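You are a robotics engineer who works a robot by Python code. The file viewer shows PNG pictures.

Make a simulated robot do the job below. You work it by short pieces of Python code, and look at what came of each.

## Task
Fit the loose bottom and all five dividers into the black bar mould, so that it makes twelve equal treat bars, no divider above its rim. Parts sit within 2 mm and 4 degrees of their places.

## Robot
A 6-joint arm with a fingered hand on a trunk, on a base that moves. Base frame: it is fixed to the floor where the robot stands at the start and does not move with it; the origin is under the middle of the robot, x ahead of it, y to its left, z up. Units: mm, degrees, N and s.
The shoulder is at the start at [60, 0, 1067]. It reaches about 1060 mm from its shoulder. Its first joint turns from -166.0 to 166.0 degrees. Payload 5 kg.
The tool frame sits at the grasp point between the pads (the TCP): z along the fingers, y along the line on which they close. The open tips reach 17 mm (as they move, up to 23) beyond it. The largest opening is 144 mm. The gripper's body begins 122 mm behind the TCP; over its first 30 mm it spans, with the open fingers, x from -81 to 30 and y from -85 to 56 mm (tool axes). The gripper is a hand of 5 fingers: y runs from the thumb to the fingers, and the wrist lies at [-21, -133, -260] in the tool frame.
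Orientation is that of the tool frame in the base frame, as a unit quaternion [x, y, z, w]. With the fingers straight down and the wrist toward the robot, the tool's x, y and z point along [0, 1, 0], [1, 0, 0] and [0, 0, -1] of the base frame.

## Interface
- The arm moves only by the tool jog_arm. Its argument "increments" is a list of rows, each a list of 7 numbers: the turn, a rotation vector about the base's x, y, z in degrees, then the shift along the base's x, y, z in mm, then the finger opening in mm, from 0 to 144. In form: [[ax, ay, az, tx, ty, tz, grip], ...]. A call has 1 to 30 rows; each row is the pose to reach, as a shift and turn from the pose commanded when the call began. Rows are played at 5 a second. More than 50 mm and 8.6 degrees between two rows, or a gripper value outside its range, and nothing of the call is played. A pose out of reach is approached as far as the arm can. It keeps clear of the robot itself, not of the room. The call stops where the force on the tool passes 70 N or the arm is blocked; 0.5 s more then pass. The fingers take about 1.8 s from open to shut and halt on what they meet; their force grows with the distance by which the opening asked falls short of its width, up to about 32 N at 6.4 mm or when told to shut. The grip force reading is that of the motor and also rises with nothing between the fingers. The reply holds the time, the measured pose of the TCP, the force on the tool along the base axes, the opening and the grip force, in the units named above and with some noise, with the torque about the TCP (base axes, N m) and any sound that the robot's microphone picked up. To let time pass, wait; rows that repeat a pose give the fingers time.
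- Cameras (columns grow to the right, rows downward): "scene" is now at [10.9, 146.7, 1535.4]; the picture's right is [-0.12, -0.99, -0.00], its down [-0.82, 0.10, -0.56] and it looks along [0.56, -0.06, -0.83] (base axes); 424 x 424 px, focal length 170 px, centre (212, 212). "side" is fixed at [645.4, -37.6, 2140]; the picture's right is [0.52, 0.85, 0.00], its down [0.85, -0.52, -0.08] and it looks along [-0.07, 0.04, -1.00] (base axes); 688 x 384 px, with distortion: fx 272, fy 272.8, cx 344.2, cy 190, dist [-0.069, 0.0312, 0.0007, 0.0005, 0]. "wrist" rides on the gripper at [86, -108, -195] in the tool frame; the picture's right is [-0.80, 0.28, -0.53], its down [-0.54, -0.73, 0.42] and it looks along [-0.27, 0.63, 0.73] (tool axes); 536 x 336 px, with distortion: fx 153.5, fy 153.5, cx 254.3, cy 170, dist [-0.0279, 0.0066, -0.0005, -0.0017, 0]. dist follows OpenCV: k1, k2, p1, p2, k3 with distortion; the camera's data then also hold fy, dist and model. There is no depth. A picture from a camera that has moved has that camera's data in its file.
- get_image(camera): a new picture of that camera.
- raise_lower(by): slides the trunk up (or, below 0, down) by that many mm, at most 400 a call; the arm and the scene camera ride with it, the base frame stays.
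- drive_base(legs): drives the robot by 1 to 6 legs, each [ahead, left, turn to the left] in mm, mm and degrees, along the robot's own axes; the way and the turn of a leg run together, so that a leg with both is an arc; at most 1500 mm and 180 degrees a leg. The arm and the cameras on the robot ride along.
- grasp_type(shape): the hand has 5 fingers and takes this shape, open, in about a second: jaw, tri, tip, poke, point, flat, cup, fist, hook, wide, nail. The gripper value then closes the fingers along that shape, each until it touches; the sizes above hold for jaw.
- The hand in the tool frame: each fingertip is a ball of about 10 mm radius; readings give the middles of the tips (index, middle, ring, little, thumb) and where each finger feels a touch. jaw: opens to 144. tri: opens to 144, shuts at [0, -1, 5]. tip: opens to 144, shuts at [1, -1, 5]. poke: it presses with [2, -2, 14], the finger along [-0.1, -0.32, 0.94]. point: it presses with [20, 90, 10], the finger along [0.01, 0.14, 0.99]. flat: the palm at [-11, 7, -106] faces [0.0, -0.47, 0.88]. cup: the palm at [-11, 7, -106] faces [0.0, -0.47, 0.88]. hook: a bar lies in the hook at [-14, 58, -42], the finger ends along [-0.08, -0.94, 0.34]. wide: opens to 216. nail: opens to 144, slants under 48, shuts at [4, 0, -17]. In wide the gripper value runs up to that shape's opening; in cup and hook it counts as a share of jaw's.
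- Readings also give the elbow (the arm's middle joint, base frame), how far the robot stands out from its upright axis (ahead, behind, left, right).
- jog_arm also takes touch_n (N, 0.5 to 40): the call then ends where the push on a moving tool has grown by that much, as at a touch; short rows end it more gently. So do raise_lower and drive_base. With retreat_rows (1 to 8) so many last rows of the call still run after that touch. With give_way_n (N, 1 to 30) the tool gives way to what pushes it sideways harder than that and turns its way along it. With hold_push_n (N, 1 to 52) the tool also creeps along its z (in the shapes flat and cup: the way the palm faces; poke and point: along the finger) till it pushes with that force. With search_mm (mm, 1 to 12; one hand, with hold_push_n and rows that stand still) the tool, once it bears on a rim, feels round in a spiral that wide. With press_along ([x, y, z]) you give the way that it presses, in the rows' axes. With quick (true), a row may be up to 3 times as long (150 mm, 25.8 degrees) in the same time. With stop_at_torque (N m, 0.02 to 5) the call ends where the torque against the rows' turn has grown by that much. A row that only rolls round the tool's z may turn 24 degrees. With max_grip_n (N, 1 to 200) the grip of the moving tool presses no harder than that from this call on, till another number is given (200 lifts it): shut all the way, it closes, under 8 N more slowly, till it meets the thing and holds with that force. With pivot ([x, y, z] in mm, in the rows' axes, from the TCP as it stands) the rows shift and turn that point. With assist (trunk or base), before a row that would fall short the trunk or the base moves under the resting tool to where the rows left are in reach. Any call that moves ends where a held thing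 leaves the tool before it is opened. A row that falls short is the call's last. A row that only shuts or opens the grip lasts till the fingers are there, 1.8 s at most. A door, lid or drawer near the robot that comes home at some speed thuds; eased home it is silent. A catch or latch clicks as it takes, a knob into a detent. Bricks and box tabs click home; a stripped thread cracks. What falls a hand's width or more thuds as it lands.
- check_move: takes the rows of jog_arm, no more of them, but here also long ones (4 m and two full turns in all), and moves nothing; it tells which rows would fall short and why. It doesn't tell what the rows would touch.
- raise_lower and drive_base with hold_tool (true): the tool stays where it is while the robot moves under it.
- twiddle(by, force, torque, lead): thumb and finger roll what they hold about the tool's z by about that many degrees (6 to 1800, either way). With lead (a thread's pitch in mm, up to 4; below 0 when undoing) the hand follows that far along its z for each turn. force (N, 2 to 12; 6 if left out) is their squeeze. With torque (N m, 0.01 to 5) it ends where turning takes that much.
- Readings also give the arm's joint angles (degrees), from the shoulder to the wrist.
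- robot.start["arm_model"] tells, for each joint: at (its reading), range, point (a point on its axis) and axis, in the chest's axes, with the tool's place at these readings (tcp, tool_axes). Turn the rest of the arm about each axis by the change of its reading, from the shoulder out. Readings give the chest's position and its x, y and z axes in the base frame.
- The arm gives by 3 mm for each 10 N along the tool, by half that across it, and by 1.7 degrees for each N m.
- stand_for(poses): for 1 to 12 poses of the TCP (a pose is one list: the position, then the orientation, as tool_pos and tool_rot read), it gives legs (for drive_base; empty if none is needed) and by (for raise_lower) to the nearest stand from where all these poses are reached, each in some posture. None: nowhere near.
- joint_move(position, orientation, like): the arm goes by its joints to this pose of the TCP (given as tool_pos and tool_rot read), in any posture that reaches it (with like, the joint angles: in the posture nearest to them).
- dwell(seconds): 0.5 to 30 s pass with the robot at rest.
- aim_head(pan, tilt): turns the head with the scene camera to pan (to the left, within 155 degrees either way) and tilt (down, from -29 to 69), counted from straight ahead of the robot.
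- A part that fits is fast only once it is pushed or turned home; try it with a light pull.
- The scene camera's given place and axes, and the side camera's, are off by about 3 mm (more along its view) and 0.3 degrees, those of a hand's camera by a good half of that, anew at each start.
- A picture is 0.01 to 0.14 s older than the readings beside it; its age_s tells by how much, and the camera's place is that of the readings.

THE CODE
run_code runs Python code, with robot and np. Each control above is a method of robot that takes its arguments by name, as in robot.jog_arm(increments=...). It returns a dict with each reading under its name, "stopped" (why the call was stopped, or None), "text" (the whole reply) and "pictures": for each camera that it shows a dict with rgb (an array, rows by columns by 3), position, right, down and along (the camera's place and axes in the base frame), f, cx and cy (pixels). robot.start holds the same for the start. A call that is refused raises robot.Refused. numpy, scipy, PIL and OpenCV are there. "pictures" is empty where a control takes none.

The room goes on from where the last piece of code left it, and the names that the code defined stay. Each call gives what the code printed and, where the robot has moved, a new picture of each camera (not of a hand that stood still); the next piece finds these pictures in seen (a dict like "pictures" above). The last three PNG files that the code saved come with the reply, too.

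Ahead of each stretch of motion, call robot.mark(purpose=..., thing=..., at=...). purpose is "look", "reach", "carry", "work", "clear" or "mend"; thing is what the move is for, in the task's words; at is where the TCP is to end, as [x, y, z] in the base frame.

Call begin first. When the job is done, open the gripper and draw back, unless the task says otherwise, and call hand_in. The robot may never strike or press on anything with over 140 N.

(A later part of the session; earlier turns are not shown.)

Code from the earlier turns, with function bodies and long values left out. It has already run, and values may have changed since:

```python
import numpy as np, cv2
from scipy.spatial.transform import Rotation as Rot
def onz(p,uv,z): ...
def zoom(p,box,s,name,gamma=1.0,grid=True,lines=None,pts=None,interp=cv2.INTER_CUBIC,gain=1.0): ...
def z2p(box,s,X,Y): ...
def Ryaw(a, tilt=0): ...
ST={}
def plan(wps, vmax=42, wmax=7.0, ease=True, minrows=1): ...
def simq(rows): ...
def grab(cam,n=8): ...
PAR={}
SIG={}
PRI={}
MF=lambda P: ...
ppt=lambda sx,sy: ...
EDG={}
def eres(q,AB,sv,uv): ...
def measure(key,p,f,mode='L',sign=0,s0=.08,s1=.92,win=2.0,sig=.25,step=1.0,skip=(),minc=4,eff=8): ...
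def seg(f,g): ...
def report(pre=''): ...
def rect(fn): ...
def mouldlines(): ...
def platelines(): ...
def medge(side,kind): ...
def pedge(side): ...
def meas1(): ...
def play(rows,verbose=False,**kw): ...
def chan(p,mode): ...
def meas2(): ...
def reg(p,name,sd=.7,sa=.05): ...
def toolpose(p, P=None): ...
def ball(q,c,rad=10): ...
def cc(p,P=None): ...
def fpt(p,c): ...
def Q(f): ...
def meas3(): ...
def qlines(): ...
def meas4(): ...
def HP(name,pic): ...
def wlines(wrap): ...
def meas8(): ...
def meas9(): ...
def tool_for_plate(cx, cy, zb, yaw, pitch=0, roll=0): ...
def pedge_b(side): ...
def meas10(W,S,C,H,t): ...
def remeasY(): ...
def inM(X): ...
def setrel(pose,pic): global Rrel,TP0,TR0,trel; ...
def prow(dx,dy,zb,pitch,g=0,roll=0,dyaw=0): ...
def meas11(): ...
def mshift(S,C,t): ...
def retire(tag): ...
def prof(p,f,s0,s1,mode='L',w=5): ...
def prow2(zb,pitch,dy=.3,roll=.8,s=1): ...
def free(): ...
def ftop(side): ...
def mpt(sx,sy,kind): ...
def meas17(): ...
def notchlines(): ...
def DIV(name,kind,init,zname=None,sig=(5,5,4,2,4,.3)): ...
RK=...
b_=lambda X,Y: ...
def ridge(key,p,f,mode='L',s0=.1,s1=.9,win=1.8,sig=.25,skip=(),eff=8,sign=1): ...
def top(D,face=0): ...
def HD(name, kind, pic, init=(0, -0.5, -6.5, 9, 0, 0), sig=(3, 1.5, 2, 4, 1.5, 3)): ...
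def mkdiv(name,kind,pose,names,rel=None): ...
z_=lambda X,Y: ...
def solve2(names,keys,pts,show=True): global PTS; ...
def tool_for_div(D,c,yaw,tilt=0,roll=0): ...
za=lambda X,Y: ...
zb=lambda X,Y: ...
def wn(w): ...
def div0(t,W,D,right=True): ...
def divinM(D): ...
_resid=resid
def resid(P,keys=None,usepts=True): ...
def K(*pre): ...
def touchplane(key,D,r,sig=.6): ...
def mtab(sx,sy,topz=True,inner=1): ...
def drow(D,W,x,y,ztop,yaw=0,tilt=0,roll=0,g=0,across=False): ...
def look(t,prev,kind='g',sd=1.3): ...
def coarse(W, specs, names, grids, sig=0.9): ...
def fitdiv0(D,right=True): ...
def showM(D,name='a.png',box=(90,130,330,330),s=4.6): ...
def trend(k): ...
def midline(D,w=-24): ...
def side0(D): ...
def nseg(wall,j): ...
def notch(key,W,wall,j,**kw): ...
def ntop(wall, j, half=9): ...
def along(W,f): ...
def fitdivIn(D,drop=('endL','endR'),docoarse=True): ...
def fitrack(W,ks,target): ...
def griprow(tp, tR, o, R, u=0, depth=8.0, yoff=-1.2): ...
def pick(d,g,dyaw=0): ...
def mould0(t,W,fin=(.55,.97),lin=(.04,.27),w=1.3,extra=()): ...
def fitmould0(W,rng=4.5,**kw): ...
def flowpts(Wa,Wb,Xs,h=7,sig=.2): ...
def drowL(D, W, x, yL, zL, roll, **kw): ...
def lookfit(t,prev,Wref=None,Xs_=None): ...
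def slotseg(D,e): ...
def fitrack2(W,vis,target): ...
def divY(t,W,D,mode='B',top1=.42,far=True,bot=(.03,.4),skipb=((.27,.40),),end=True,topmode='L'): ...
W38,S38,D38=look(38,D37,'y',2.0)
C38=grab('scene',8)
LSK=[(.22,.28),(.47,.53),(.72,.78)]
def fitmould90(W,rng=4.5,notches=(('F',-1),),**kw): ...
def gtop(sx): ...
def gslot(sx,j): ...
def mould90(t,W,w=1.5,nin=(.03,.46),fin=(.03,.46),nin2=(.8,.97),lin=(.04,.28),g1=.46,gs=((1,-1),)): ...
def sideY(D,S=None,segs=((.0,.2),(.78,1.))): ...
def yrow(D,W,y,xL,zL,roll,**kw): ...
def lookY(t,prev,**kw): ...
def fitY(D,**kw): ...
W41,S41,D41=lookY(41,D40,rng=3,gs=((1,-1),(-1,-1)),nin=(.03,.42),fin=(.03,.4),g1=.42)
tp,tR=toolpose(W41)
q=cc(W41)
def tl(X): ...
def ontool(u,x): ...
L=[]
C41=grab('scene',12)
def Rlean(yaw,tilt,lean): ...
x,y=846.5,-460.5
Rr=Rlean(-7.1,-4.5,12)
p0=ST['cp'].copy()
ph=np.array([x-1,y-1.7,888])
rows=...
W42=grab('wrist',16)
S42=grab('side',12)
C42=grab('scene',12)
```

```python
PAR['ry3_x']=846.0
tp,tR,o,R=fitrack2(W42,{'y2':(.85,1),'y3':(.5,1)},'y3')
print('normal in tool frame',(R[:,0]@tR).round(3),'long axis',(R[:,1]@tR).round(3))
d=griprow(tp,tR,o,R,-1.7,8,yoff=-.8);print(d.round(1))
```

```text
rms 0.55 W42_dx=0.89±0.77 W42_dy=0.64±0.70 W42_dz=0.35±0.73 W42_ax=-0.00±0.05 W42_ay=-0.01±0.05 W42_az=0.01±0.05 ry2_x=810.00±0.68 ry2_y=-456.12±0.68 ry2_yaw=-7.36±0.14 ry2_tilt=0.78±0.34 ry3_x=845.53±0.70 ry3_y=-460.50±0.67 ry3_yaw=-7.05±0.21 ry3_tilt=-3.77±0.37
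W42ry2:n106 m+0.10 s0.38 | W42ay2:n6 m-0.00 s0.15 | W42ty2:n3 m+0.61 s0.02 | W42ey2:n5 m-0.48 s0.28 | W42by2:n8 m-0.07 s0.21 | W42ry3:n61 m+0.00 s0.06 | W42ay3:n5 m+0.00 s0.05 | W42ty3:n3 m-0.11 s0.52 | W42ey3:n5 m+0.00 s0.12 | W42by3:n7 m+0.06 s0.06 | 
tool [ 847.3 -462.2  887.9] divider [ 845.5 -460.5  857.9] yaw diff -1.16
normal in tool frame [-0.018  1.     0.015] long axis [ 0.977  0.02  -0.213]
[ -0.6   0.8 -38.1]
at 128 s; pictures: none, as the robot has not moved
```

```python
d=d+[0.3,0,0]
robot.mark(purpose="reach",thing="second yellow divider",at=list((ST['cp']+d).round(1)))
r=pick(d,14)
if r['stopped'] is None:
    r=play([[0,0,0,0,0,0,0]],max_grip_n=14,verbose=True)
W43=grab('wrist',16);reg(W43,'W43',1.5)
D43=HD('d43','y',W43,init=(0,-.5,-8,4.5,12,0),sig=(3,1.5,2,3,1.5,1.5));D43.pic=W43;D43.r=ST['r']
zoom(cc(W43),(160,120,330,260),6.5,'a.png',0.7,lines=D43.lines())
```

```text
t 130.4 stop: None | pos [846.0, -459.6, 848.3] yaw -5.82 z [ 0.0528 -0.2168 -0.9748] | F [0.1, -0.4, -0.2] T [0.06, 0.01, 0.01] | gap 12.6 gf 0.0
    touch: [-, -, -, -, [2.7, -37.5, -12.9]]
: [[12.4, 17.4, 5.7], [-12.7, 17.7, 6.4], [-34.8, -10.2, -78.2], [-51.5, -11.8, -88.1], [0.3, -18.4, 4.2]]
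touch: [-, -, -, -, [2.7, -37.5, -12.9]]

clock: 131.9
tool_pos: [845.9, -459.1, 848.0]
tool_rot: [0.74, 0.663, -0.053, 0.099]
ft_force: [-0.3, 0.3, 0.9]
mean force: [0.08, 0.25, 0.23]
torque: [0.02, 0.01, 0.01]
finger_gap: 1.8
gripper_force: 14.1
shape: tri
fingertips: [[11.4, 10.3, 4.7], [-12.3, 9.5, 5.2], [-36.2, -9.0, -87.4], [-50.3, -9.1, -94.8], [-0.5, -9.1, 3.1]]
touch: [[11.8, 1.6, 4.7], [-11.8, 1.4, 3.6], -, -, [0.3, -1.0, 4.1]]
joint angles: [28.9, 47.2, 0.0, 74.2, 15.1, 19.5, -48.4]
elbow: [370.1, -232.5, 1275.4]
joints allow a turn about the tool's z of: [0.0, -50.0]
trunk travel left (down, up): [-476.0, 114.0]
robot x, y, heading: [59.9, -92.4, 0.2]
stands out: [850.0, 319.0, 319.0, 434.0]
chest position: [60.7, -95.0, 1065.8]
chest axes: [[1.0, 0.0031, -0.0016], [-0.0031, 1.0, 0.0006], [0.0016, -0.0006, 1.0]]
head pan, tilt: [-6.6, 55.8]
at 132 s; pictures: scene, wrist, side, a.png
```

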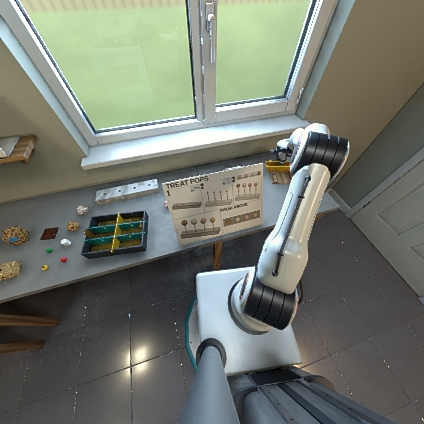

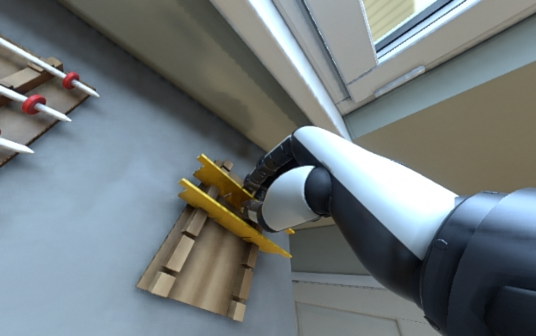

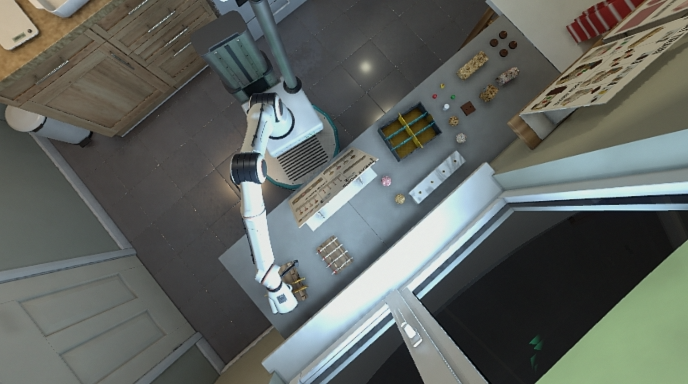

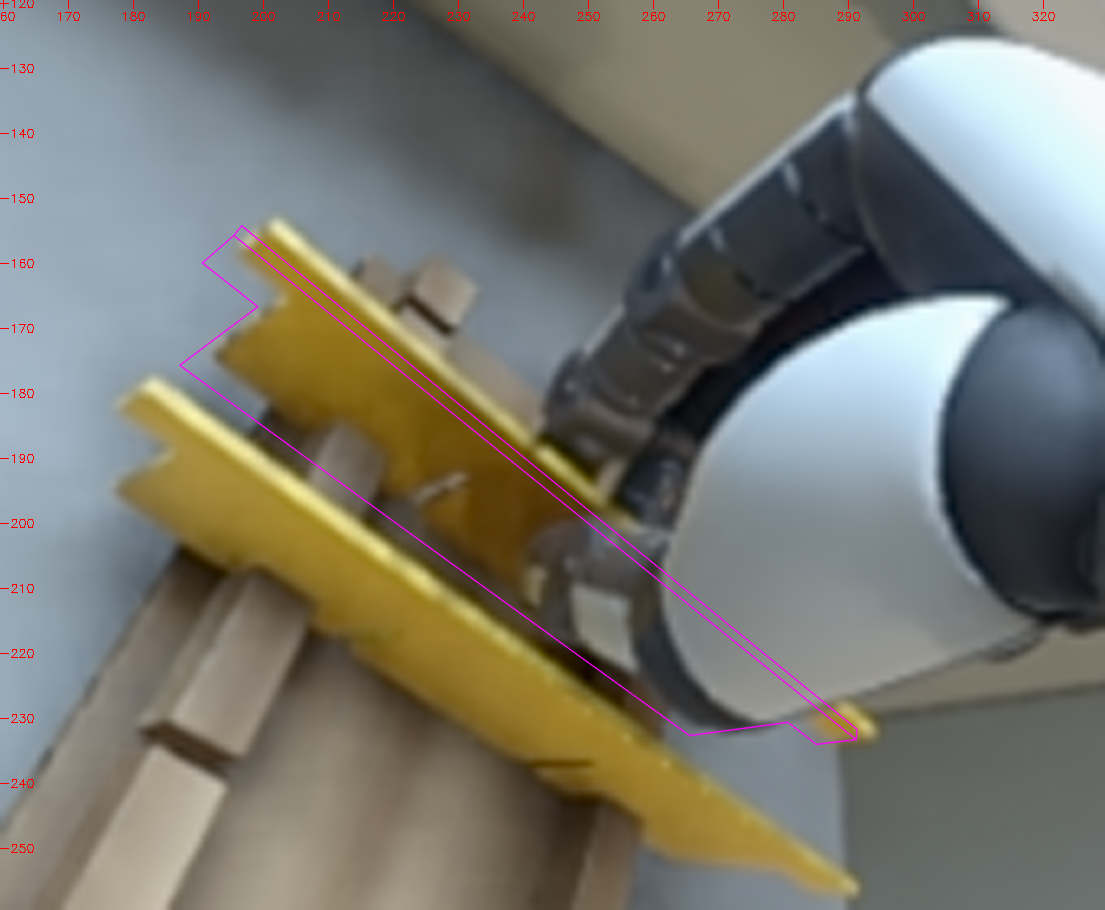

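```python
ab=(160,120)
pts=[(W43,D43(1,'tip'),z2p(ab,6.5,272,226),.7),(W43,D43(1,'tipb'),z2p(ab,6.5,238,252),.7),(W43,D43(1,'inner'),z2p(ab,6.5,292,298),.7),(W43,D43(1,'bot'),z2p(ab,6.5,213,357),.7),(W43,D43(-1,'tip'),z2p(ab,6.5,878,733),.7)]
touchplane('W43dtouch',D43,D43.r)
solve2(D43.names,['W43dtouch'],pts)
for i in range(3):
    divY('W43d',W43,D43,bot=(.015,.08),skipb=());solve2(D43.names,K('W43d'),[],show=i==2)
report('W43d')
o,R=D43.pose(PAR);print(o.round(1),R.round(3))
zoom(cc(W43),(180,145,310,245),8.5,'a.png',0.7,lines=D43.lines()+[np.array(slotseg(D43,1)(PAR))])
pe,Re=tool_for_div(D43,MF(PAR)([0,-60,56.8]),PAR['myaw']+90);print('seated TCP',pe.round(1),inM(pe).round(1),'wrist',(pe+Re@[-21,-133,-260]).round(),'cam',(pe+Re@[86,-108,-195]).round())
print('tips',[inM(pe+Re@np.array(t)).round(1) for t in ST['r']['fingertips']])
```

```text
rms 0.83 d43x=-4.65±0.43 d43y=1.72±0.70 d43z=-12.49±1.40 d43a=4.14±1.61 d43b=12.59±0.67 d43c=-0.18±0.70
rms 0.52 d43x=-3.77±0.17 d43y=1.84±0.67 d43z=-11.38±1.00 d43a=3.57±0.42 d43b=14.10±0.51 d43c=0.81±0.29
W43dtop:n57 m-0.01 s0.07 | W43dbot:n8 m-0.03 s0.11 | W43dendL:n10 m-0.11 s0.38 | W43dearL:n6 m+0.06 s0.05 | W43dtipL:n4 m+0.26 s0.12 | W43dearR:n3 m-0.10 s0.07 | W43dtipR:n2 m-0.10 s0.24 | 
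[ 845.  -460.5  859.1] [[ 0.995  0.101 -0.018]
 [-0.101  0.994 -0.03 ]
 [ 0.015  0.032  0.999]]
seated TCP [479.2 380.6 846. ] [ -0.9 -61.1  44.8] wrist [ 442.  231. 1095.] cam [ 353.  257. 1007.]
tips [array([-10.8, -50.4,  38.1]), array([ 12.3, -51.5,  43.3]), array([ 12.9, -75.7, 137.6]), array([ 24.8, -76.5, 148.2]), array([  0.4, -70. ,  41.3])]
at 132 s; pictures: a.png
```

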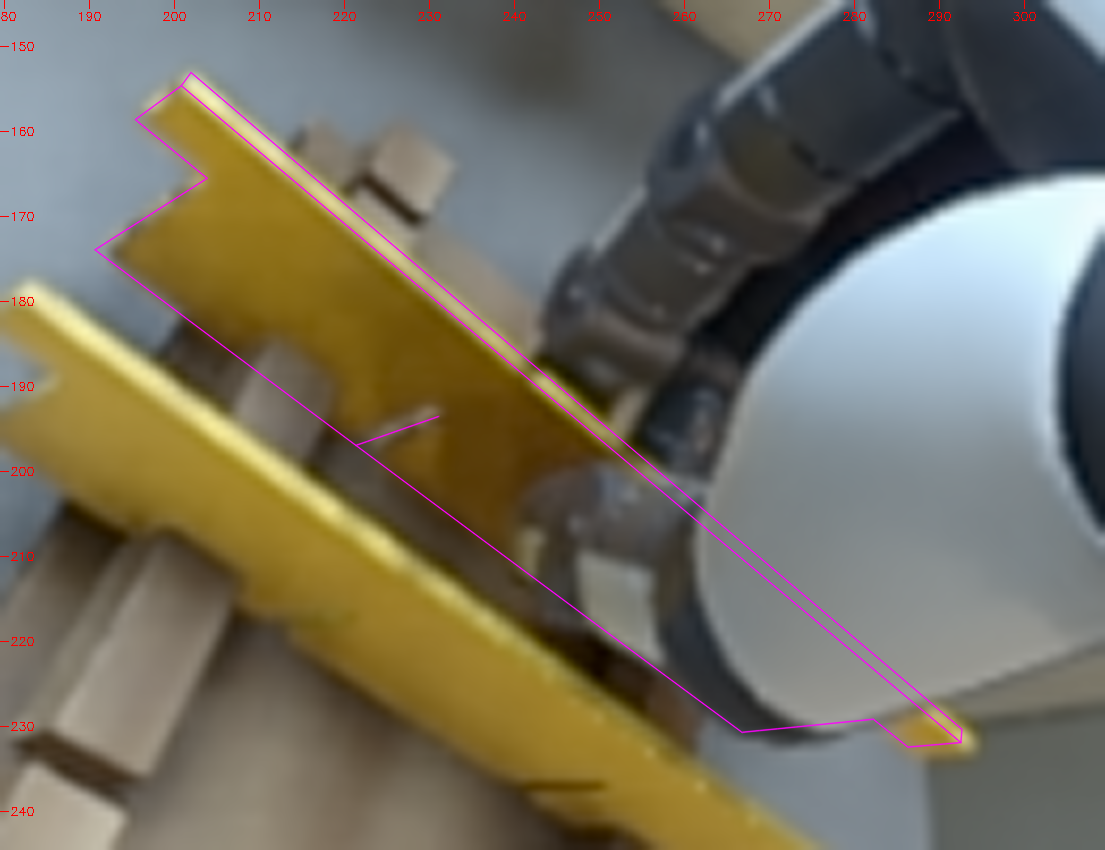

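```python
PRI['d43b']=12.2;SIG['d43b']=.25
solve2(D43.names,K('W43d'),[])
ph,Re=tool_for_div(D43,MF(PAR)([0.3,-60,117]),PAR['myaw']+90,0,-1.5);print(ph.round(1))
p0=ST['cp'].copy()
rows=plan([(p0+[0,0,64],ST['cR'],0),((805,-400,1050),Rlean(6,-4.5,12),0),((705,-190,1150),Rlean(31,-4.5,12),0),((590,120,1155),Rlean(63,-4.5,12),0),((505,315,1110),Rlean(85,-4.5,12),0),(ph+[2,-5,65],Re,0),(ph,Re,0)],vmax=47.5)
print(len(rows));print(robot.check_move(increments=rows.round(3).tolist())['text'])
for a in simq(rows): print(a[:2])
```

```text
rms 0.67 d43x=-3.54±0.19 d43y=3.43±0.72 d43z=-9.28±1.11 d43a=4.45±0.43 d43b=12.68±0.40 d43c=0.03±0.26
[479.3 379.  908.2]
28
every row is in reach
fingertips at the last pose, as now bent (base frame): [[468.0, 388.0, 902.0], [491.0, 388.0, 907.0], [492.0, 362.0, 1001.0], [506.0, 361.0, 1012.0], [480.0, 369.0, 905.0]]
([846.0, -459.0, 872.0], [29.0, 46.0, 0.0, 74.0, 12.0, 22.0, -47.0])
([846.0, -459.0, 912.0], [29.0, 43.0, 0.0, 72.0, 8.0, 27.0, -45.0])
([840.0, -451.0, 958.0], [29.0, 39.0, 0.0, 72.0, 8.0, 32.0, -48.0])
([827.0, -434.0, 1000.0], [29.0, 34.0, 0.0, 74.0, 10.0, 37.0, -55.0])
([811.0, -410.0, 1038.0], [29.0, 29.0, 0.0, 76.0, 13.0, 42.0, -63.0])
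([793.0, -380.0, 1069.0], [29.0, 24.0, 0.0, 79.0, 14.0, 46.0, -69.0])
([775.0, -345.0, 1095.0], [27.0, 19.0, 0.0, 83.0, 15.0, 49.0, -73.0])
([757.0, -307.0, 1117.0], [26.0, 14.0, 0.0, 86.0, 16.0, 52.0, -77.0])
([738.0, -267.0, 1134.0], [24.0, 9.0, 0.0, 90.0, 16.0, 55.0, -80.0])
([720.0, -225.0, 1146.0], [21.0, 5.0, 0.0, 93.0, 16.0, 57.0, -82.0])
([701.0, -181.0, 1150.0], [18.0, 1.0, 0.0, 97.0, 17.0, 58.0, -84.0])
([684.0, -137.0, 1152.0], [15.0, -2.0, 0.0, 101.0, 17.0, 59.0, -86.0])
([668.0, -93.0, 1153.0], [11.0, -5.0, 0.0, 104.0, 17.0, 59.0, -87.0])
([652.0, -48.0, 1154.0], [6.0, -8.0, 0.0, 106.0, 17.0, 59.0, -87.0])
([636.0, -4.0, 1154.0], [1.0, -9.0, 0.0, 107.0, 17.0, 59.0, -86.0])
([620.0, 41.0, 1155.0], [-4.0, -10.0, 0.0, 108.0, 17.0, 59.0, -85.0])
([604.0, 85.0, 1155.0], [-9.0, -11.0, 0.0, 109.0, 16.0, 58.0, -84.0])
([586.0, 129.0, 1155.0], [-15.0, -11.0, 0.0, 109.0, 16.0, 58.0, -83.0])
([568.0, 173.0, 1152.0], [-20.0, -10.0, 0.0, 109.0, 16.0, 57.0, -82.0])
([549.0, 216.0, 1145.0], [-26.0, -9.0, 0.0, 108.0, 17.0, 56.0, -82.0])
([530.0, 258.0, 1134.0], [-31.0, -7.0, 0.0, 108.0, 18.0, 54.0, -82.0])
([512.0, 299.0, 1119.0], [-35.0, -4.0, 0.0, 107.0, 20.0, 52.0, -83.0])
([498.0, 333.0, 1091.0], [-39.0, -1.0, 0.0, 108.0, 23.0, 48.0, -86.0])
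([489.0, 354.0, 1049.0], [-41.0, 2.0, 0.0, 111.0, 29.0, 42.0, -91.0])
([484.0, 368.0, 1004.0], [-43.0, 5.0, 0.0, 113.0, 37.0, 37.0, -97.0])
([481.0, 376.0, 958.0], [-44.0, 9.0, 0.0, 116.0, 47.0, 31.0, -106.0])
([480.0, 379.0, 925.0], [-44.0, 12.0, 0.0, 117.0, 56.0, 28.0, -113.0])
([479.0, 379.0, 908.0], [-44.0, 14.0, 0.0, 118.0, 61.0, 27.0, -118.0])
at 132 s; pictures: scene, wrist, side
```

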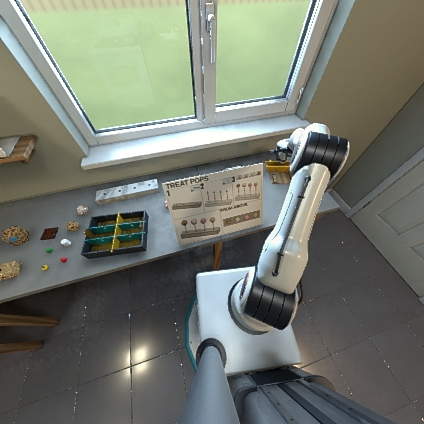

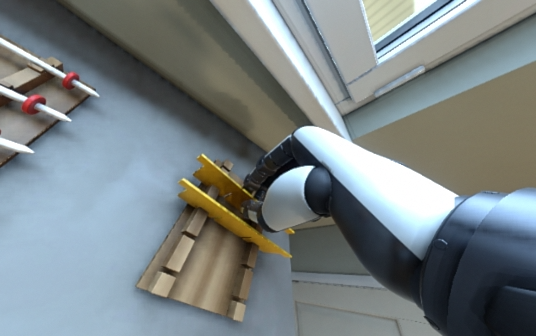

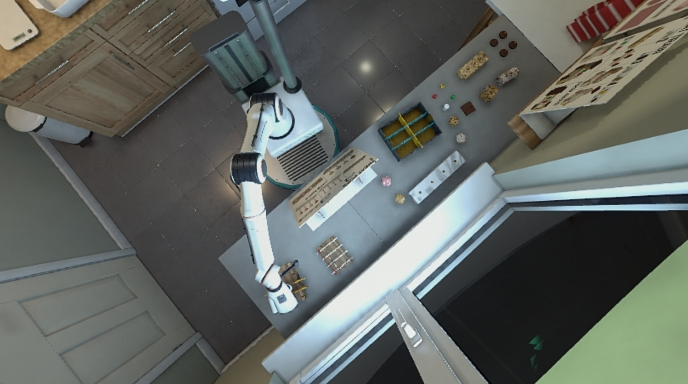

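```python
last=rows[-1].copy();last[5]-=66
ck=robot.check_move(increments=rows.round(3).tolist()+[last.round(3).tolist()])['text'];print(ck);print(simq(np.vstack([rows,last]))[-1])
if ck.startswith('every row'):
    robot.mark(purpose="carry",thing="second yellow divider",at=list((ph-[0,0,60]).round(1)))
    r=play([[0,0,0,0,0,7,0]]+rows.tolist(),verbose=True)
    W44,S44,D44=look(44,D43,'y',2.0);C44=grab('scene',8)
    for a in 'xyz': PAR['W44_a'+a]=PRI['W44_a'+a]=PAR['W40_a'+a];PAR['W44_d'+a]=PAR['W40_d'+a]
    zoom(cc(W44),(90,90,350,320),4.2,'a.png',0.6,lines=D44.lines()+mouldlines()[:2]+notchlines())
    zoom(cc(S44),(340,85,450,185),9,'b.png',0.6,lines=D44.lines()[1:])
    zoom(cc(C44),(60,160,200,280),7,'c.png',0.6,lines=D44.lines()[1:])
```

```text
every row is in reach
fingertips at the last pose, as now bent (base frame): [[468.0, 388.0, 836.0], [491.0, 388.0, 841.0], [492.0, 362.0, 935.0], [506.0, 361.0, 946.0], [480.0, 369.0, 839.0]]
([479.0, 379.0, 842.0], [-44.0, 21.0, 0.0, 119.0, 82.0, 25.0, -140.0], np.float64(0.0))
clock: 138.7
tool_pos: [478.3, 378.3, 907.7]
tool_rot: [-0.021, 0.991, 0.043, 0.125]
ft_force: [0.1, -0.5, -0.7]
torque: [0.01, -0.07, -0.03]
finger_gap: 1.9
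gripper_force: 14.0
shape: tri
fingertips: [[11.4, 10.3, 4.7], [-12.7, 8.7, 4.9], [-35.9, -6.1, -92.6], [-52.2, -6.9, -101.4], [-0.5, -9.1, 3.1]]
touch: [[12.3, 2.0, 5.2], [-13.8, 1.7, 4.7], -, -, [-0.6, -0.6, 3.9]]
joint angles: [-44.3, 13.5, 0.0, 118.7, 62.3, 26.5, -119.4]
elbow: [209.0, -8.2, 1400.4]
joints allow a turn about the tool's z of: [10.0, -90.0]
trunk travel left (down, up): [-476.0, 114.0]
robot x, y, heading: [59.9, -92.4, 0.2]
stands out: [480.0, 319.0, 536.0, 319.0]
chest position: [59.8, -92.3, 1066.9]
chest axes: [[1.0, 0.0031, -0.0006], [-0.0031, 1.0, -0.0015], [0.0005, 0.0015, 1.0]]
head pan, tilt: [-6.6, 55.8]
at 139 s; pictures: scene, wrist, side, a.png, b.png, c.png
```

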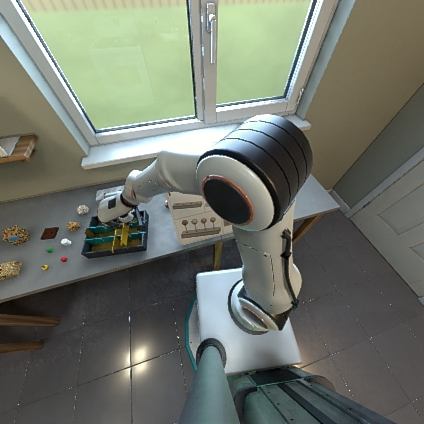

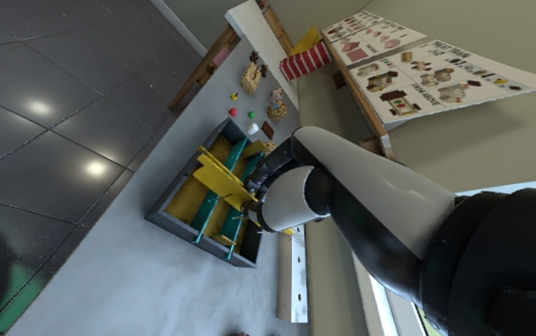

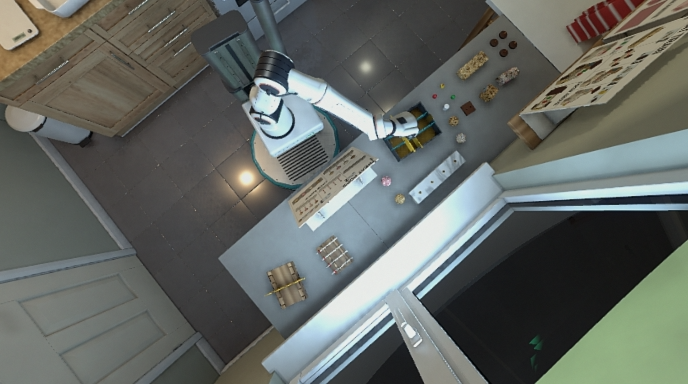

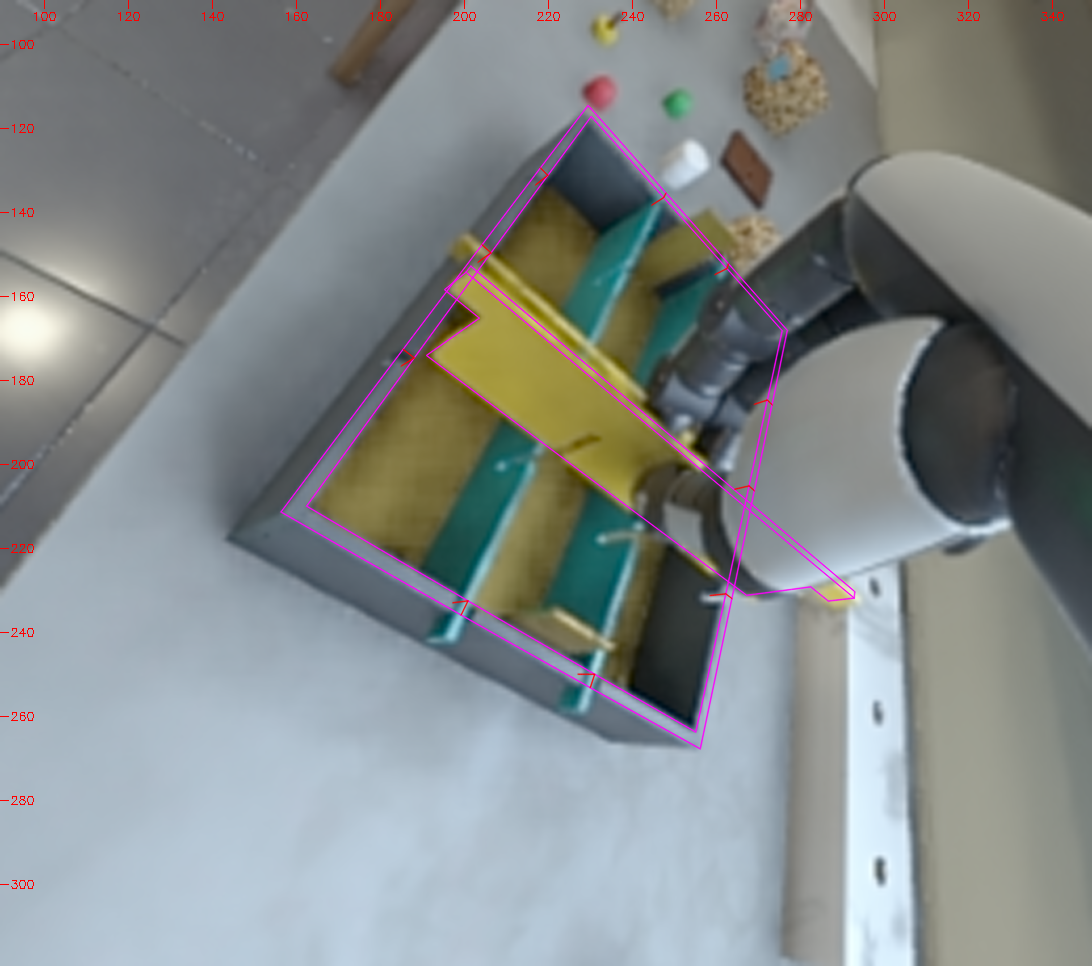

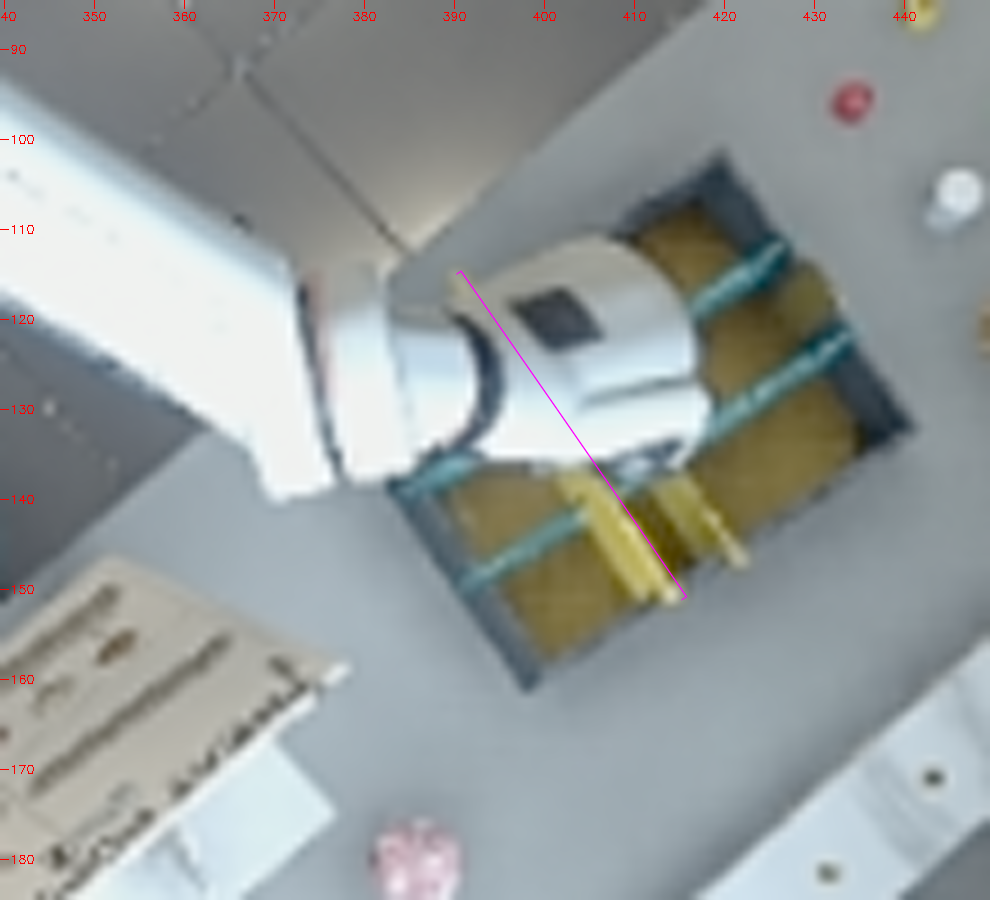

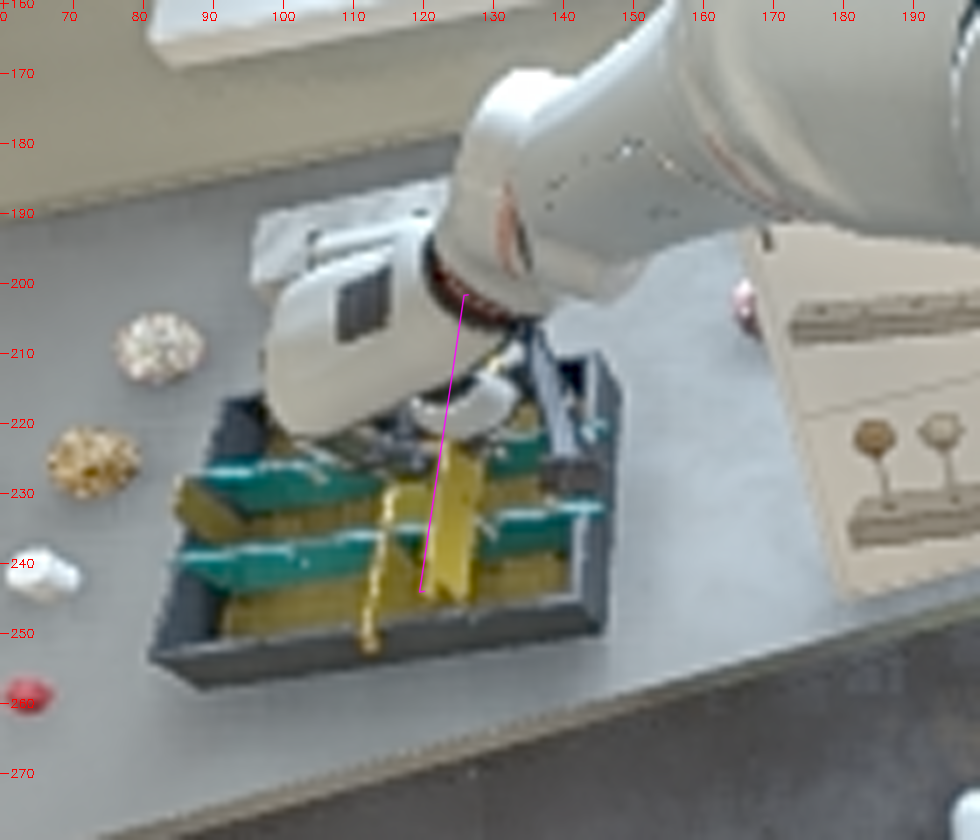

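```python
def mouldR(t,W,w=1.5,fin=.2,nin=.22,g1=.24):
    for k in K(t): EDG.pop(k,None)
    measure(t+'Fin',W,medge('F','in'),sign=1,s0=.03,s1=fin,win=w,sig=.2)
    measure(t+'Rin',W,medge('R','in'),sign=1,s0=.04,s1=.96,skip=[(.26,.76)],win=w,sig=.25)
    measure(t+'Rtop',W,medge('R','top'),sign=-1,s0=.04,s1=.96,skip=[(.26,.40),(.56,.72)],win=w,sig=.4,minc=1.5)
    measure(t+'Rfoot',W,medge('R','foot'),sign=1,s0=.04,s1=.96,skip=[(.3,.5),(.68,.9)],win=w,sig=.4,minc=1.5)
    measure(t+'Nin',W,medge('N','in'),'B',sign=-1,s0=.03,s1=nin,win=w,sig=.3)
    measure(t+'Nin2',W,medge('N','in'),'B',sign=-1,s0=.56,s1=.97,skip=LSK,win=w,sig=.3,eff=4)
    measure(t+'Lin',W,medge('L','in'),sign=-1,s0=.04,s1=.28,win=w,sig=.25,eff=5)
    for sx in(-1,1): ridge(t+f'g{sx}',W,gtop(sx),'B',s0=.07,s1=g1,sig=.25,eff=3)
    ridge(t+'g-1b',W,gtop(-1),'B',s0=.56,s1=.9,skip=[(.7,.76)],sig=.3,eff=2)
def fitmouldR(W,rng=3,gs=((1,-1),(-1,-1)),nf=True,**kw):
    w=W['id'];g=np.arange(-rng,rng+.1,1.5)
    sp=[(medge('N','in'),'B',-1,.03,.22),(medge('R','in'),'L',1,.03,.26),(medge('R','in'),'L',1,.78,.97),(medge('F','in'),'L',1,.03,.2),(medge('L','in'),'L',-1,.04,.27),(medge('N','in'),'B',-1,.56,.95),(medge('R','foot'),'L',1,.04,.96)]
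    sc=coarse(W,sp,[w+'_dx',w+'_dy',w+'_dz'],[g,g,[-2,0,2]]);print('coarse',[round(PAR[w+'_d'+a],1) for a in 'xyz'])
    for a in 'xy': SIG[w+'_d'+a]=3
    SIG[w+'_dz']=1.5
    for a in 'xyz': SIG[w+'_a'+a]=.2
    for i in range(3):
        mouldR(w+'m',W,**kw)
        for sx,j in gs: ridge(w+f'mgs{sx}{j}',W,gslot(sx,j),'R',s0=.35,s1=.9,sig=.3,eff=2)
        if nf: notch(w+'mnF',W,'F',-1)
        solve2(wn(w),K(w+'m'),[],show=i==2)
    print('score',round(sc,2),end=' ');report(w+'m')
fitmouldR(W44)
touchplane('W44dtouch',D44,D44.r);PRI['d44b']=12.3;SIG['d44b']=1.0
def sideY2(D,a=.72,b=.98):
    t=D.pic['id'];measure(t+'dS',D.S,top(D,1),'Y',s0=a,s1=b,win=1.5,sig=.12,eff=4,step=.7)
for i in range(3):
    divY('W44d',W44,D44,mode='R',bot=(.03,.42),skipb=((.2,.40),));sideY2(D44);solve2(D44.names,K('W44d'),[],show=i==2)
report('W44d');divinM(D44)
zoom(cc(W44),(135,105,305,275),6,'a.png',0.6,lines=D44.lines()+mouldlines()[:3]+notchlines())
zoom(cc(W44),(175,140,250,210),13,'b.png',0.7,lines=D44.lines()+notchlines())
zoom(cc(S44),(385,110,435,165),16,'c.png',0.7,lines=D44.lines()+notchlines())
```

```text
coarse [-2.1, 2.5, 2.2]
rms 0.29 W44_dx=-1.10±0.47 W44_dy=2.62±0.37 W44_dz=-0.12±0.63 W44_ax=0.41±0.08 W44_ay=0.11±0.13 W44_az=0.36±0.07
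score 0.93 W44mFin:n23 m-0.08 s0.13 | W44mRin:n44 m-0.03 s0.13 | W44mRtop:n70 m+0.02 s0.14 | W44mRfoot:n52 m-0.11 s0.10 | W44mNin:n33 m-0.11 s0.10 | W44mNin2:n28 m-0.06 s0.09 | W44mLin:n18 m+0.08 s0.13 | W44mg-1:n29 m+0.10 s0.05 | W44mg1:n27 m+0.20 s0.24 | W44mg-1b:n24 m+0.40 s0.12 | W44mgs1-1:n4 m+0.05 s0.11 | W44mgs-1-1:n4 m-0.55 s0.15 | W44mnF:n3 m-0.00 s0.08 | 
rms 0.54 d44x=-3.74±0.17 d44y=2.44±0.44 d44z=-10.48±0.70 d44a=4.78±0.32 d44b=12.48±0.39 d44c=-0.74±0.25
W44dtop:n57 m+0.01 s0.34 | W44dbot:n22 m-0.02 s0.04 | W44dendL:n10 m-0.07 s0.24 | W44dearL:n6 m+0.07 s0.03 | W44dtipL:n4 m+0.21 s0.13 | W44dearR:n3 m-0.20 s0.08 | W44dtipR:n3 m+0.03 s0.03 | W44dS:n16 m-0.02 s0.09 | 
top mid [ -1.1 -60.2 117.1] | L inner,bot [-89.9 -58.3 100.7] [-88.5 -58.7  65. ] | R inner,bot [ 88.7 -62.3 107.5] [ 90.  -62.6  71.9] | yaw 88.70 tilt 0.53 roll -2.21
at 139 s; pictures: a.png, b.png, c.png
```

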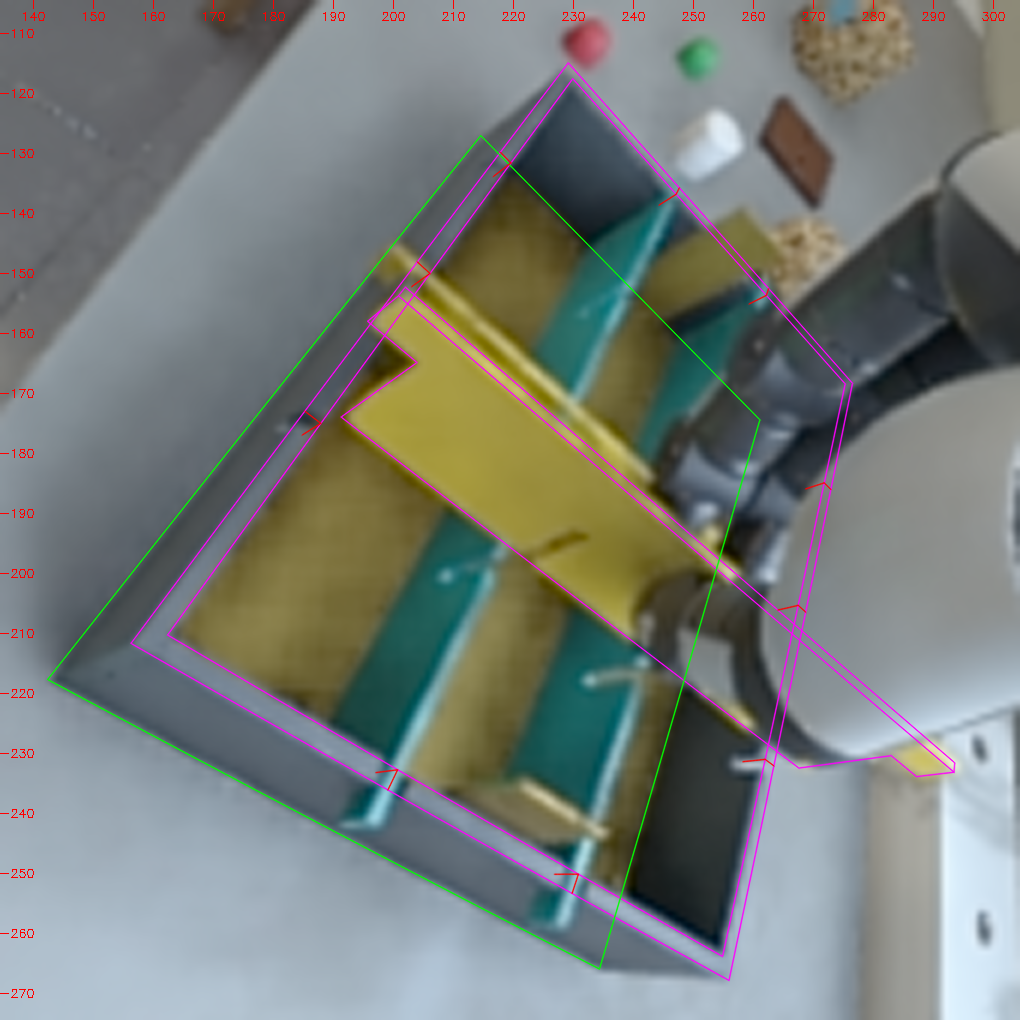

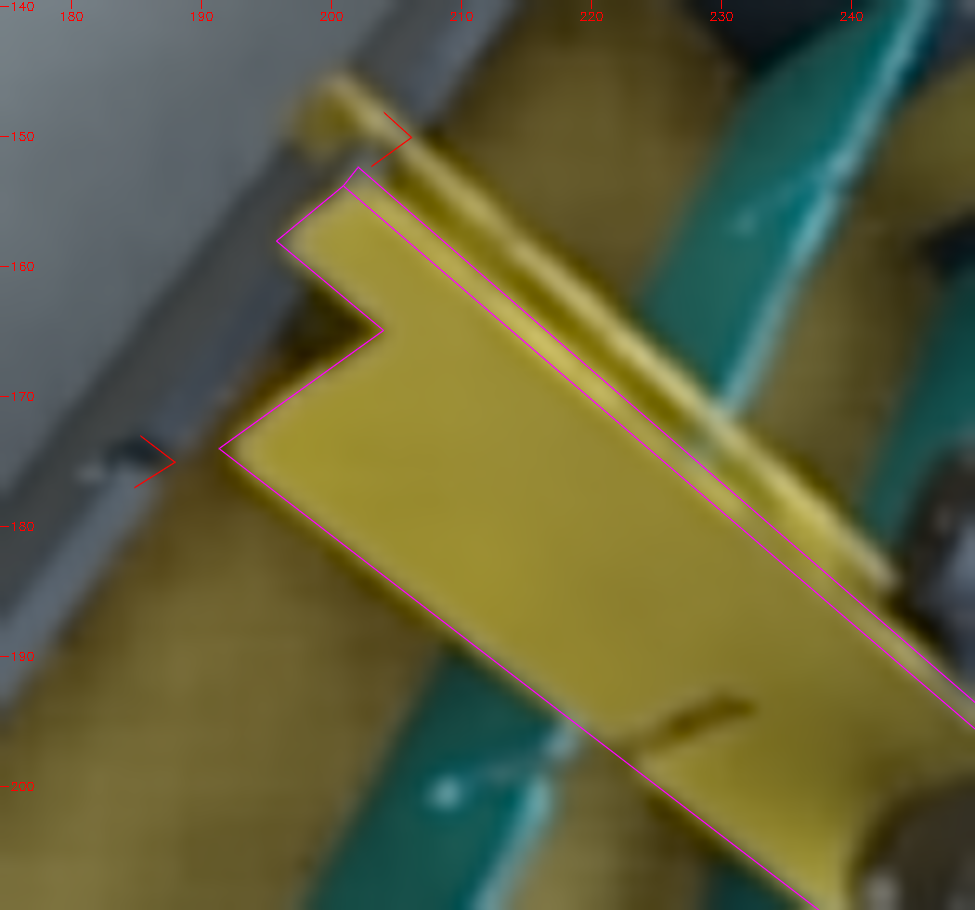

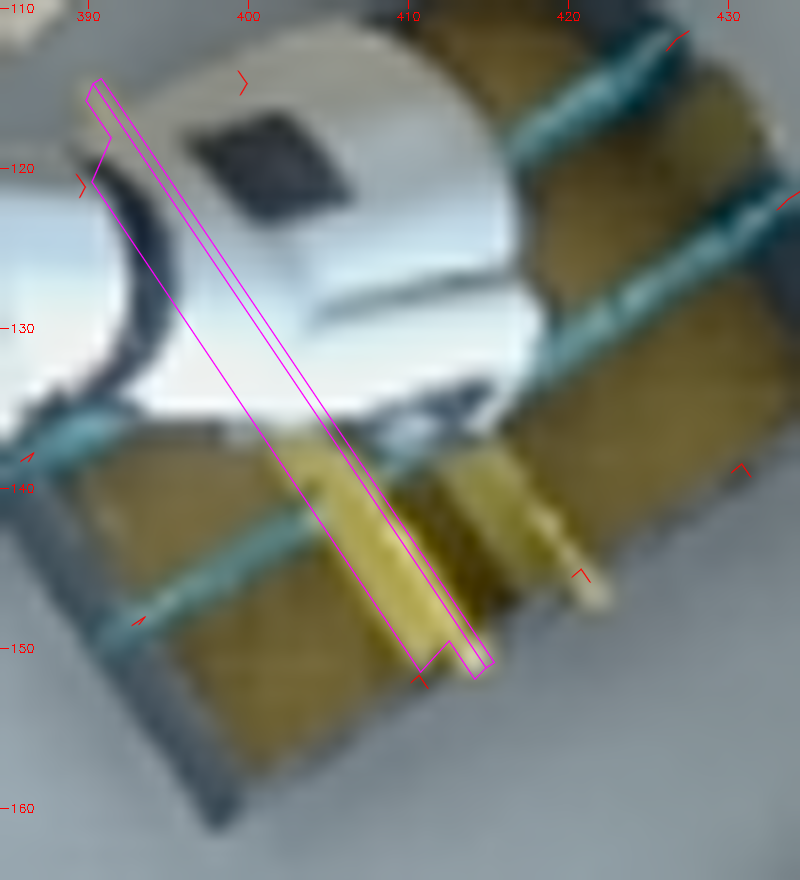

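```python
def ytop(j): return lambda P:MF(P)([[-102.7,j*60,P['mH']-.5],[102.7,j*60,P['mH']-.5]])
ridge('X44a',S44,ytop(0),'L',s0=.78,s1=.97,win=1.5);ridge('X44b',S44,top(D44),'L',s0=.72,s1=.97,win=1.2)
ridge('X44c',C44,ytop(0),'L',s0=.03,s1=.3,win=1.5);ridge('X44d',C44,top(D44),'L',s0=.03,s1=.3,win=1.5)
measure('X44e',C44,top(D44,1),'Y',s0=.03,s1=.3,win=1.5);measure('X44f',C44,seg(D44(1,'bot'),D44(-1,'bot')),'Y',s0=.03,s1=.3,win=1.5)
measure('X44g',C38,top(D38,1),'Y',s0=.03,s1=.3,win=1.5);measure('X44h',C38,seg(D38(1,'bot'),D38(-1,'bot')),'Y',s0=.03,s1=.3,win=1.5)
ridge('X44i',S38,top(D38),'L',s0=.8,s1=.97,win=1.2)
ridge('X44j',W44,ytop(0),'L',s0=.03,s1=.4,win=1.5)
report('X44')
print(np.round(_resid(PAR,['W44dtop'],False)*EDG['W44dtop'][4],2))
zoom(cc(C44),(100,215,140,260),20,'c.png',0.7,lines=D44.lines()+notchlines())
```

```text
X44a:n8 m-0.10 s0.12 | X44b:n11 m-0.60 s0.11 | X44c:n12 m-0.30 s0.15 | X44d:n12 m-0.50 s0.35 | X44e:n12 m-0.17 s0.31 | X44f:n10 m-0.23 s0.16 | X44g:n13 m+0.07 s0.14 | X44h:n10 m+0.04 s0.16 | X44i:n7 m-0.50 s0.27 | X44j:n41 m-0.50 s0.09 | 
[ 0.01  0.01  0.01 -0.09  0.01  0.01 -0.09  0.01  0.01  0.01  0.11  0.11  0.11  0.01  0.01 -0.09  0.01  0.01  0.11  0.11  0.01 -0.09 -0.09 -0.19 -0.19  0.01
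  0.11  0.21  0.11  0.11  0.11  0.11  0.01 -0.09 -0.39 -1.19 -1.49 -1.29 -0.39  0.7   0.3  -0.1  -0.1   0.    0.    0.1   0.1   0.1   0.2   0.2   0.1   0.1
  0.1   0.1   0.    0.    0.  ]
at 139 s; pictures: c.png
```

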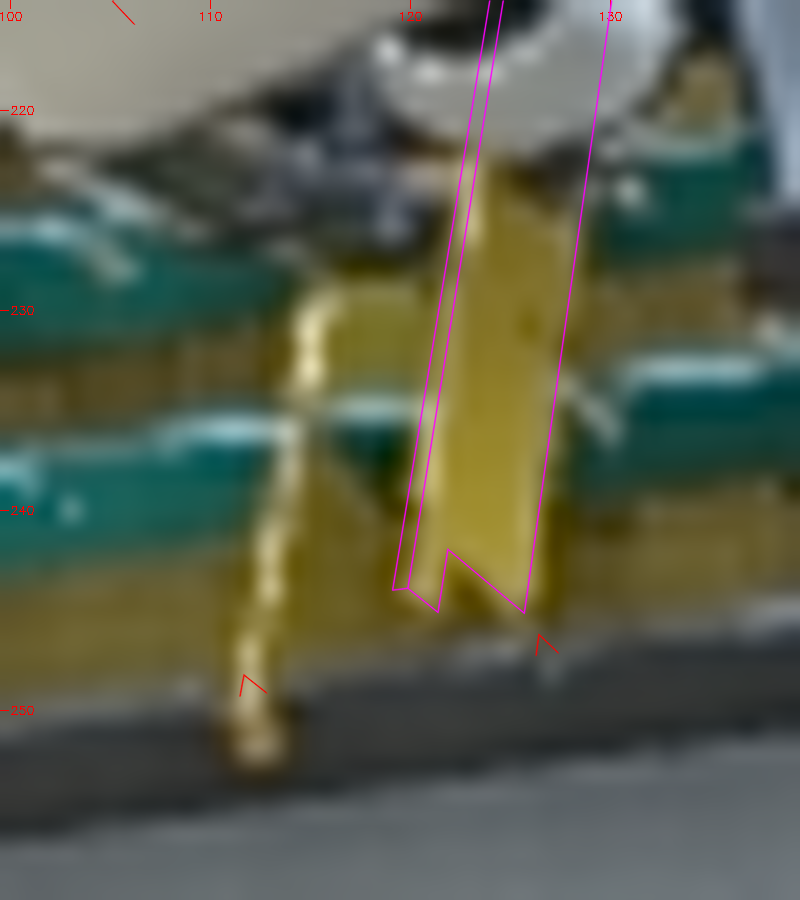

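```python
for k in('X44e','X44f'):
    e=list(EDG[k]);e[4]=.12*np.sqrt(len(e[2])/4);EDG[k]=tuple(e)
solve2(D44.names,K('W44d')+['X44e','X44f'],[]);divinM(D44)
for k in K('X44'): EDG.pop(k)
rows=[yrow(D44,W44,-60,-88.6,zL,ro) for zL,ro in[(63.5,-2.4),(60,-2.6),(55.5,-2.6),(51,-2.6),(46,-2.6),(41.5,-2.6),(38.5,-2.6)]]
print(np.round(rows,2))
r=play(rows,verbose=True,touch_n=4)
def lookR(t,prev,**kw):
    W,S,D=look(t,prev,'y',2.0);w=W['id']
    for a in 'xyz': PAR[w+'_a'+a]=PRI[w+'_a'+a]=PAR[prev.pic['id']+'_a'+a]
    SIG[D.name+'b']=1;SIG[D.name+'c']=1
    fitmouldR(W,**kw)
    touchplane(w+'dtouch',D,D.r)
    return W,S,D
W45,S45,D45=lookR(45,D44,gs=(),nf=False,g1=.22,fin=.18,nin=.2)
for i in range(3):
    divY('W45d',W45,D45,mode='R',bot=(.06,.42),skipb=((.18,.40),),end=False);sideY2(D45);solve2(D45.names,K('W45d'),[],show=i==2)
report('W45d');divinM(D45)
zoom(cc(W45),(135,105,305,275),6,'a.png',0.6,lines=D45.lines()+mouldlines()[:3]+notchlines())
zoom(cc(W45),(175,140,250,210),13,'b.png',0.7,lines=D45.lines()+notchlines())
zoom(cc(S45),(340,85,450,185),9,'c.png',0.6,lines=D45.lines()[1:])
```

```text
rms 0.75 d44x=-3.83±0.16 d44y=1.62±0.33 d44z=-11.73±0.58 d44a=4.46±0.27 d44b=13.08±0.33 d44c=-0.28±0.20
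top mid [ -1.3 -61.1 118.3] | L inner,bot [-90.3 -60.  102.8] [-89.3 -60.1  67.1] | R inner,bot [ 88.4 -62.3 107.8] [ 89.4 -62.5  72.1] | yaw 89.24 tilt 0.24 roll -1.60
[[  0.27  -0.79   0.76   0.09   1.11  -2.38   0.  ]
 [  0.28  -0.99   0.76  -0.05   1.11  -5.58   0.  ]
 [  0.28  -0.99   0.76  -0.05   1.11 -10.08   0.  ]
 [  0.28  -0.99   0.76  -0.05   1.11 -14.58   0.  ]
 [  0.28  -0.99   0.76  -0.05   1.11 -19.58   0.  ]
 [  0.28  -0.99   0.76  -0.05   1.11 -24.08   0.  ]
 [  0.28  -0.99   0.76  -0.05   1.11 -27.08   0.  ]]
clock: 140.5
tool_pos: [478.4, 378.5, 879.9]
tool_rot: [-0.028, 0.99, 0.044, 0.132]
ft_force: [-1.3, 0.2, -0.9]
torque: [0.02, 0.04, 0.0]
finger_gap: 1.9
gripper_force: 13.5
shape: tri
fingertips: [[11.4, 10.3, 4.7], [-12.7, 8.7, 4.9], [-35.9, -6.1, -92.6], [-52.2, -6.9, -101.4], [-0.5, -9.1, 3.1]]
touch: [[12.0, 2.4, 5.3], [-12.9, 2.4, 4.0], -, -, [-0.3, -0.4, 3.2]]
joint angles: [-44.3, 16.2, 0.0, 120.1, 73.1, 25.2, -131.3]
elbow: [214.8, 1.6, 1392.9]
joints allow a turn about the tool's z of: [10.0, -90.0]
trunk travel left (down, up): [-476.0, 114.0]
robot x, y, heading: [59.9, -92.4, 0.2]
stands out: [478.0, 319.0, 536.0, 319.0]
chest position: [59.8, -92.3, 1066.9]
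chest axes: [[1.0, 0.0031, -0.0006], [-0.0031, 1.0, -0.0015], [0.0006, 0.0015, 1.0]]
head pan, tilt: [-6.6, 55.8]
coarse [-0.9, 1.5, 1.5]
rms 0.25 W45_dx=0.17±0.37 W45_dy=2.01±0.30 W45_dz=-0.57±0.58 W45_ax=0.36±0.08 W45_ay=0.05±0.12 W45_az=0.16±0.07
score 0.92 W45mFin:n21 m-0.01 s0.13 | W45mRin:n47 m+0.00 s0.11 | W45mRtop:n74 m+0.02 s0.14 | W45mRfoot:n54 m+0.02 s0.09 | W45mNin:n31 m+0.06 s0.31 | W45mNin2:n26 m+0.01 s0.10 | W45mLin:n19 m-0.02 s0.17 | W45mg-1:n27 m-0.20 s0.09 | W45mg1:n24 m+0.10 s0.09 | W45mg-1b:n24 m+0.10 s0.12 | 
rms 0.59 d45x=-4.05±0.24 d45y=2.03±0.38 d45z=-11.28±0.60 d45a=4.58±0.32 d45b=13.15±0.41 d45c=-0.45±0.25
W45dtop:n57 m+0.00 s0.28 | W45dbot:n15 m+0.03 s0.13 | W45dearL:n6 m+0.08 s0.05 | W45dtipL:n4 m+0.01 s0.09 | W45dearR:n3 m-0.17 s0.03 | W45dtipR:n4 m+0.10 s0.72 | W45dS:n16 m+0.02 s0.12 | 
top mid [ -1.4 -61.3  90.2] | L inner,bot [-90.1 -61.1  73.2] [-88.6 -61.2  37.6] | R inner,bot [ 88.4 -61.6  81. ] [ 90.  -61.6  45.4] | yaw 89.84 tilt 0.10 roll -2.50
at 141 s; pictures: scene, wrist, side, a.png, b.png, c.png
```

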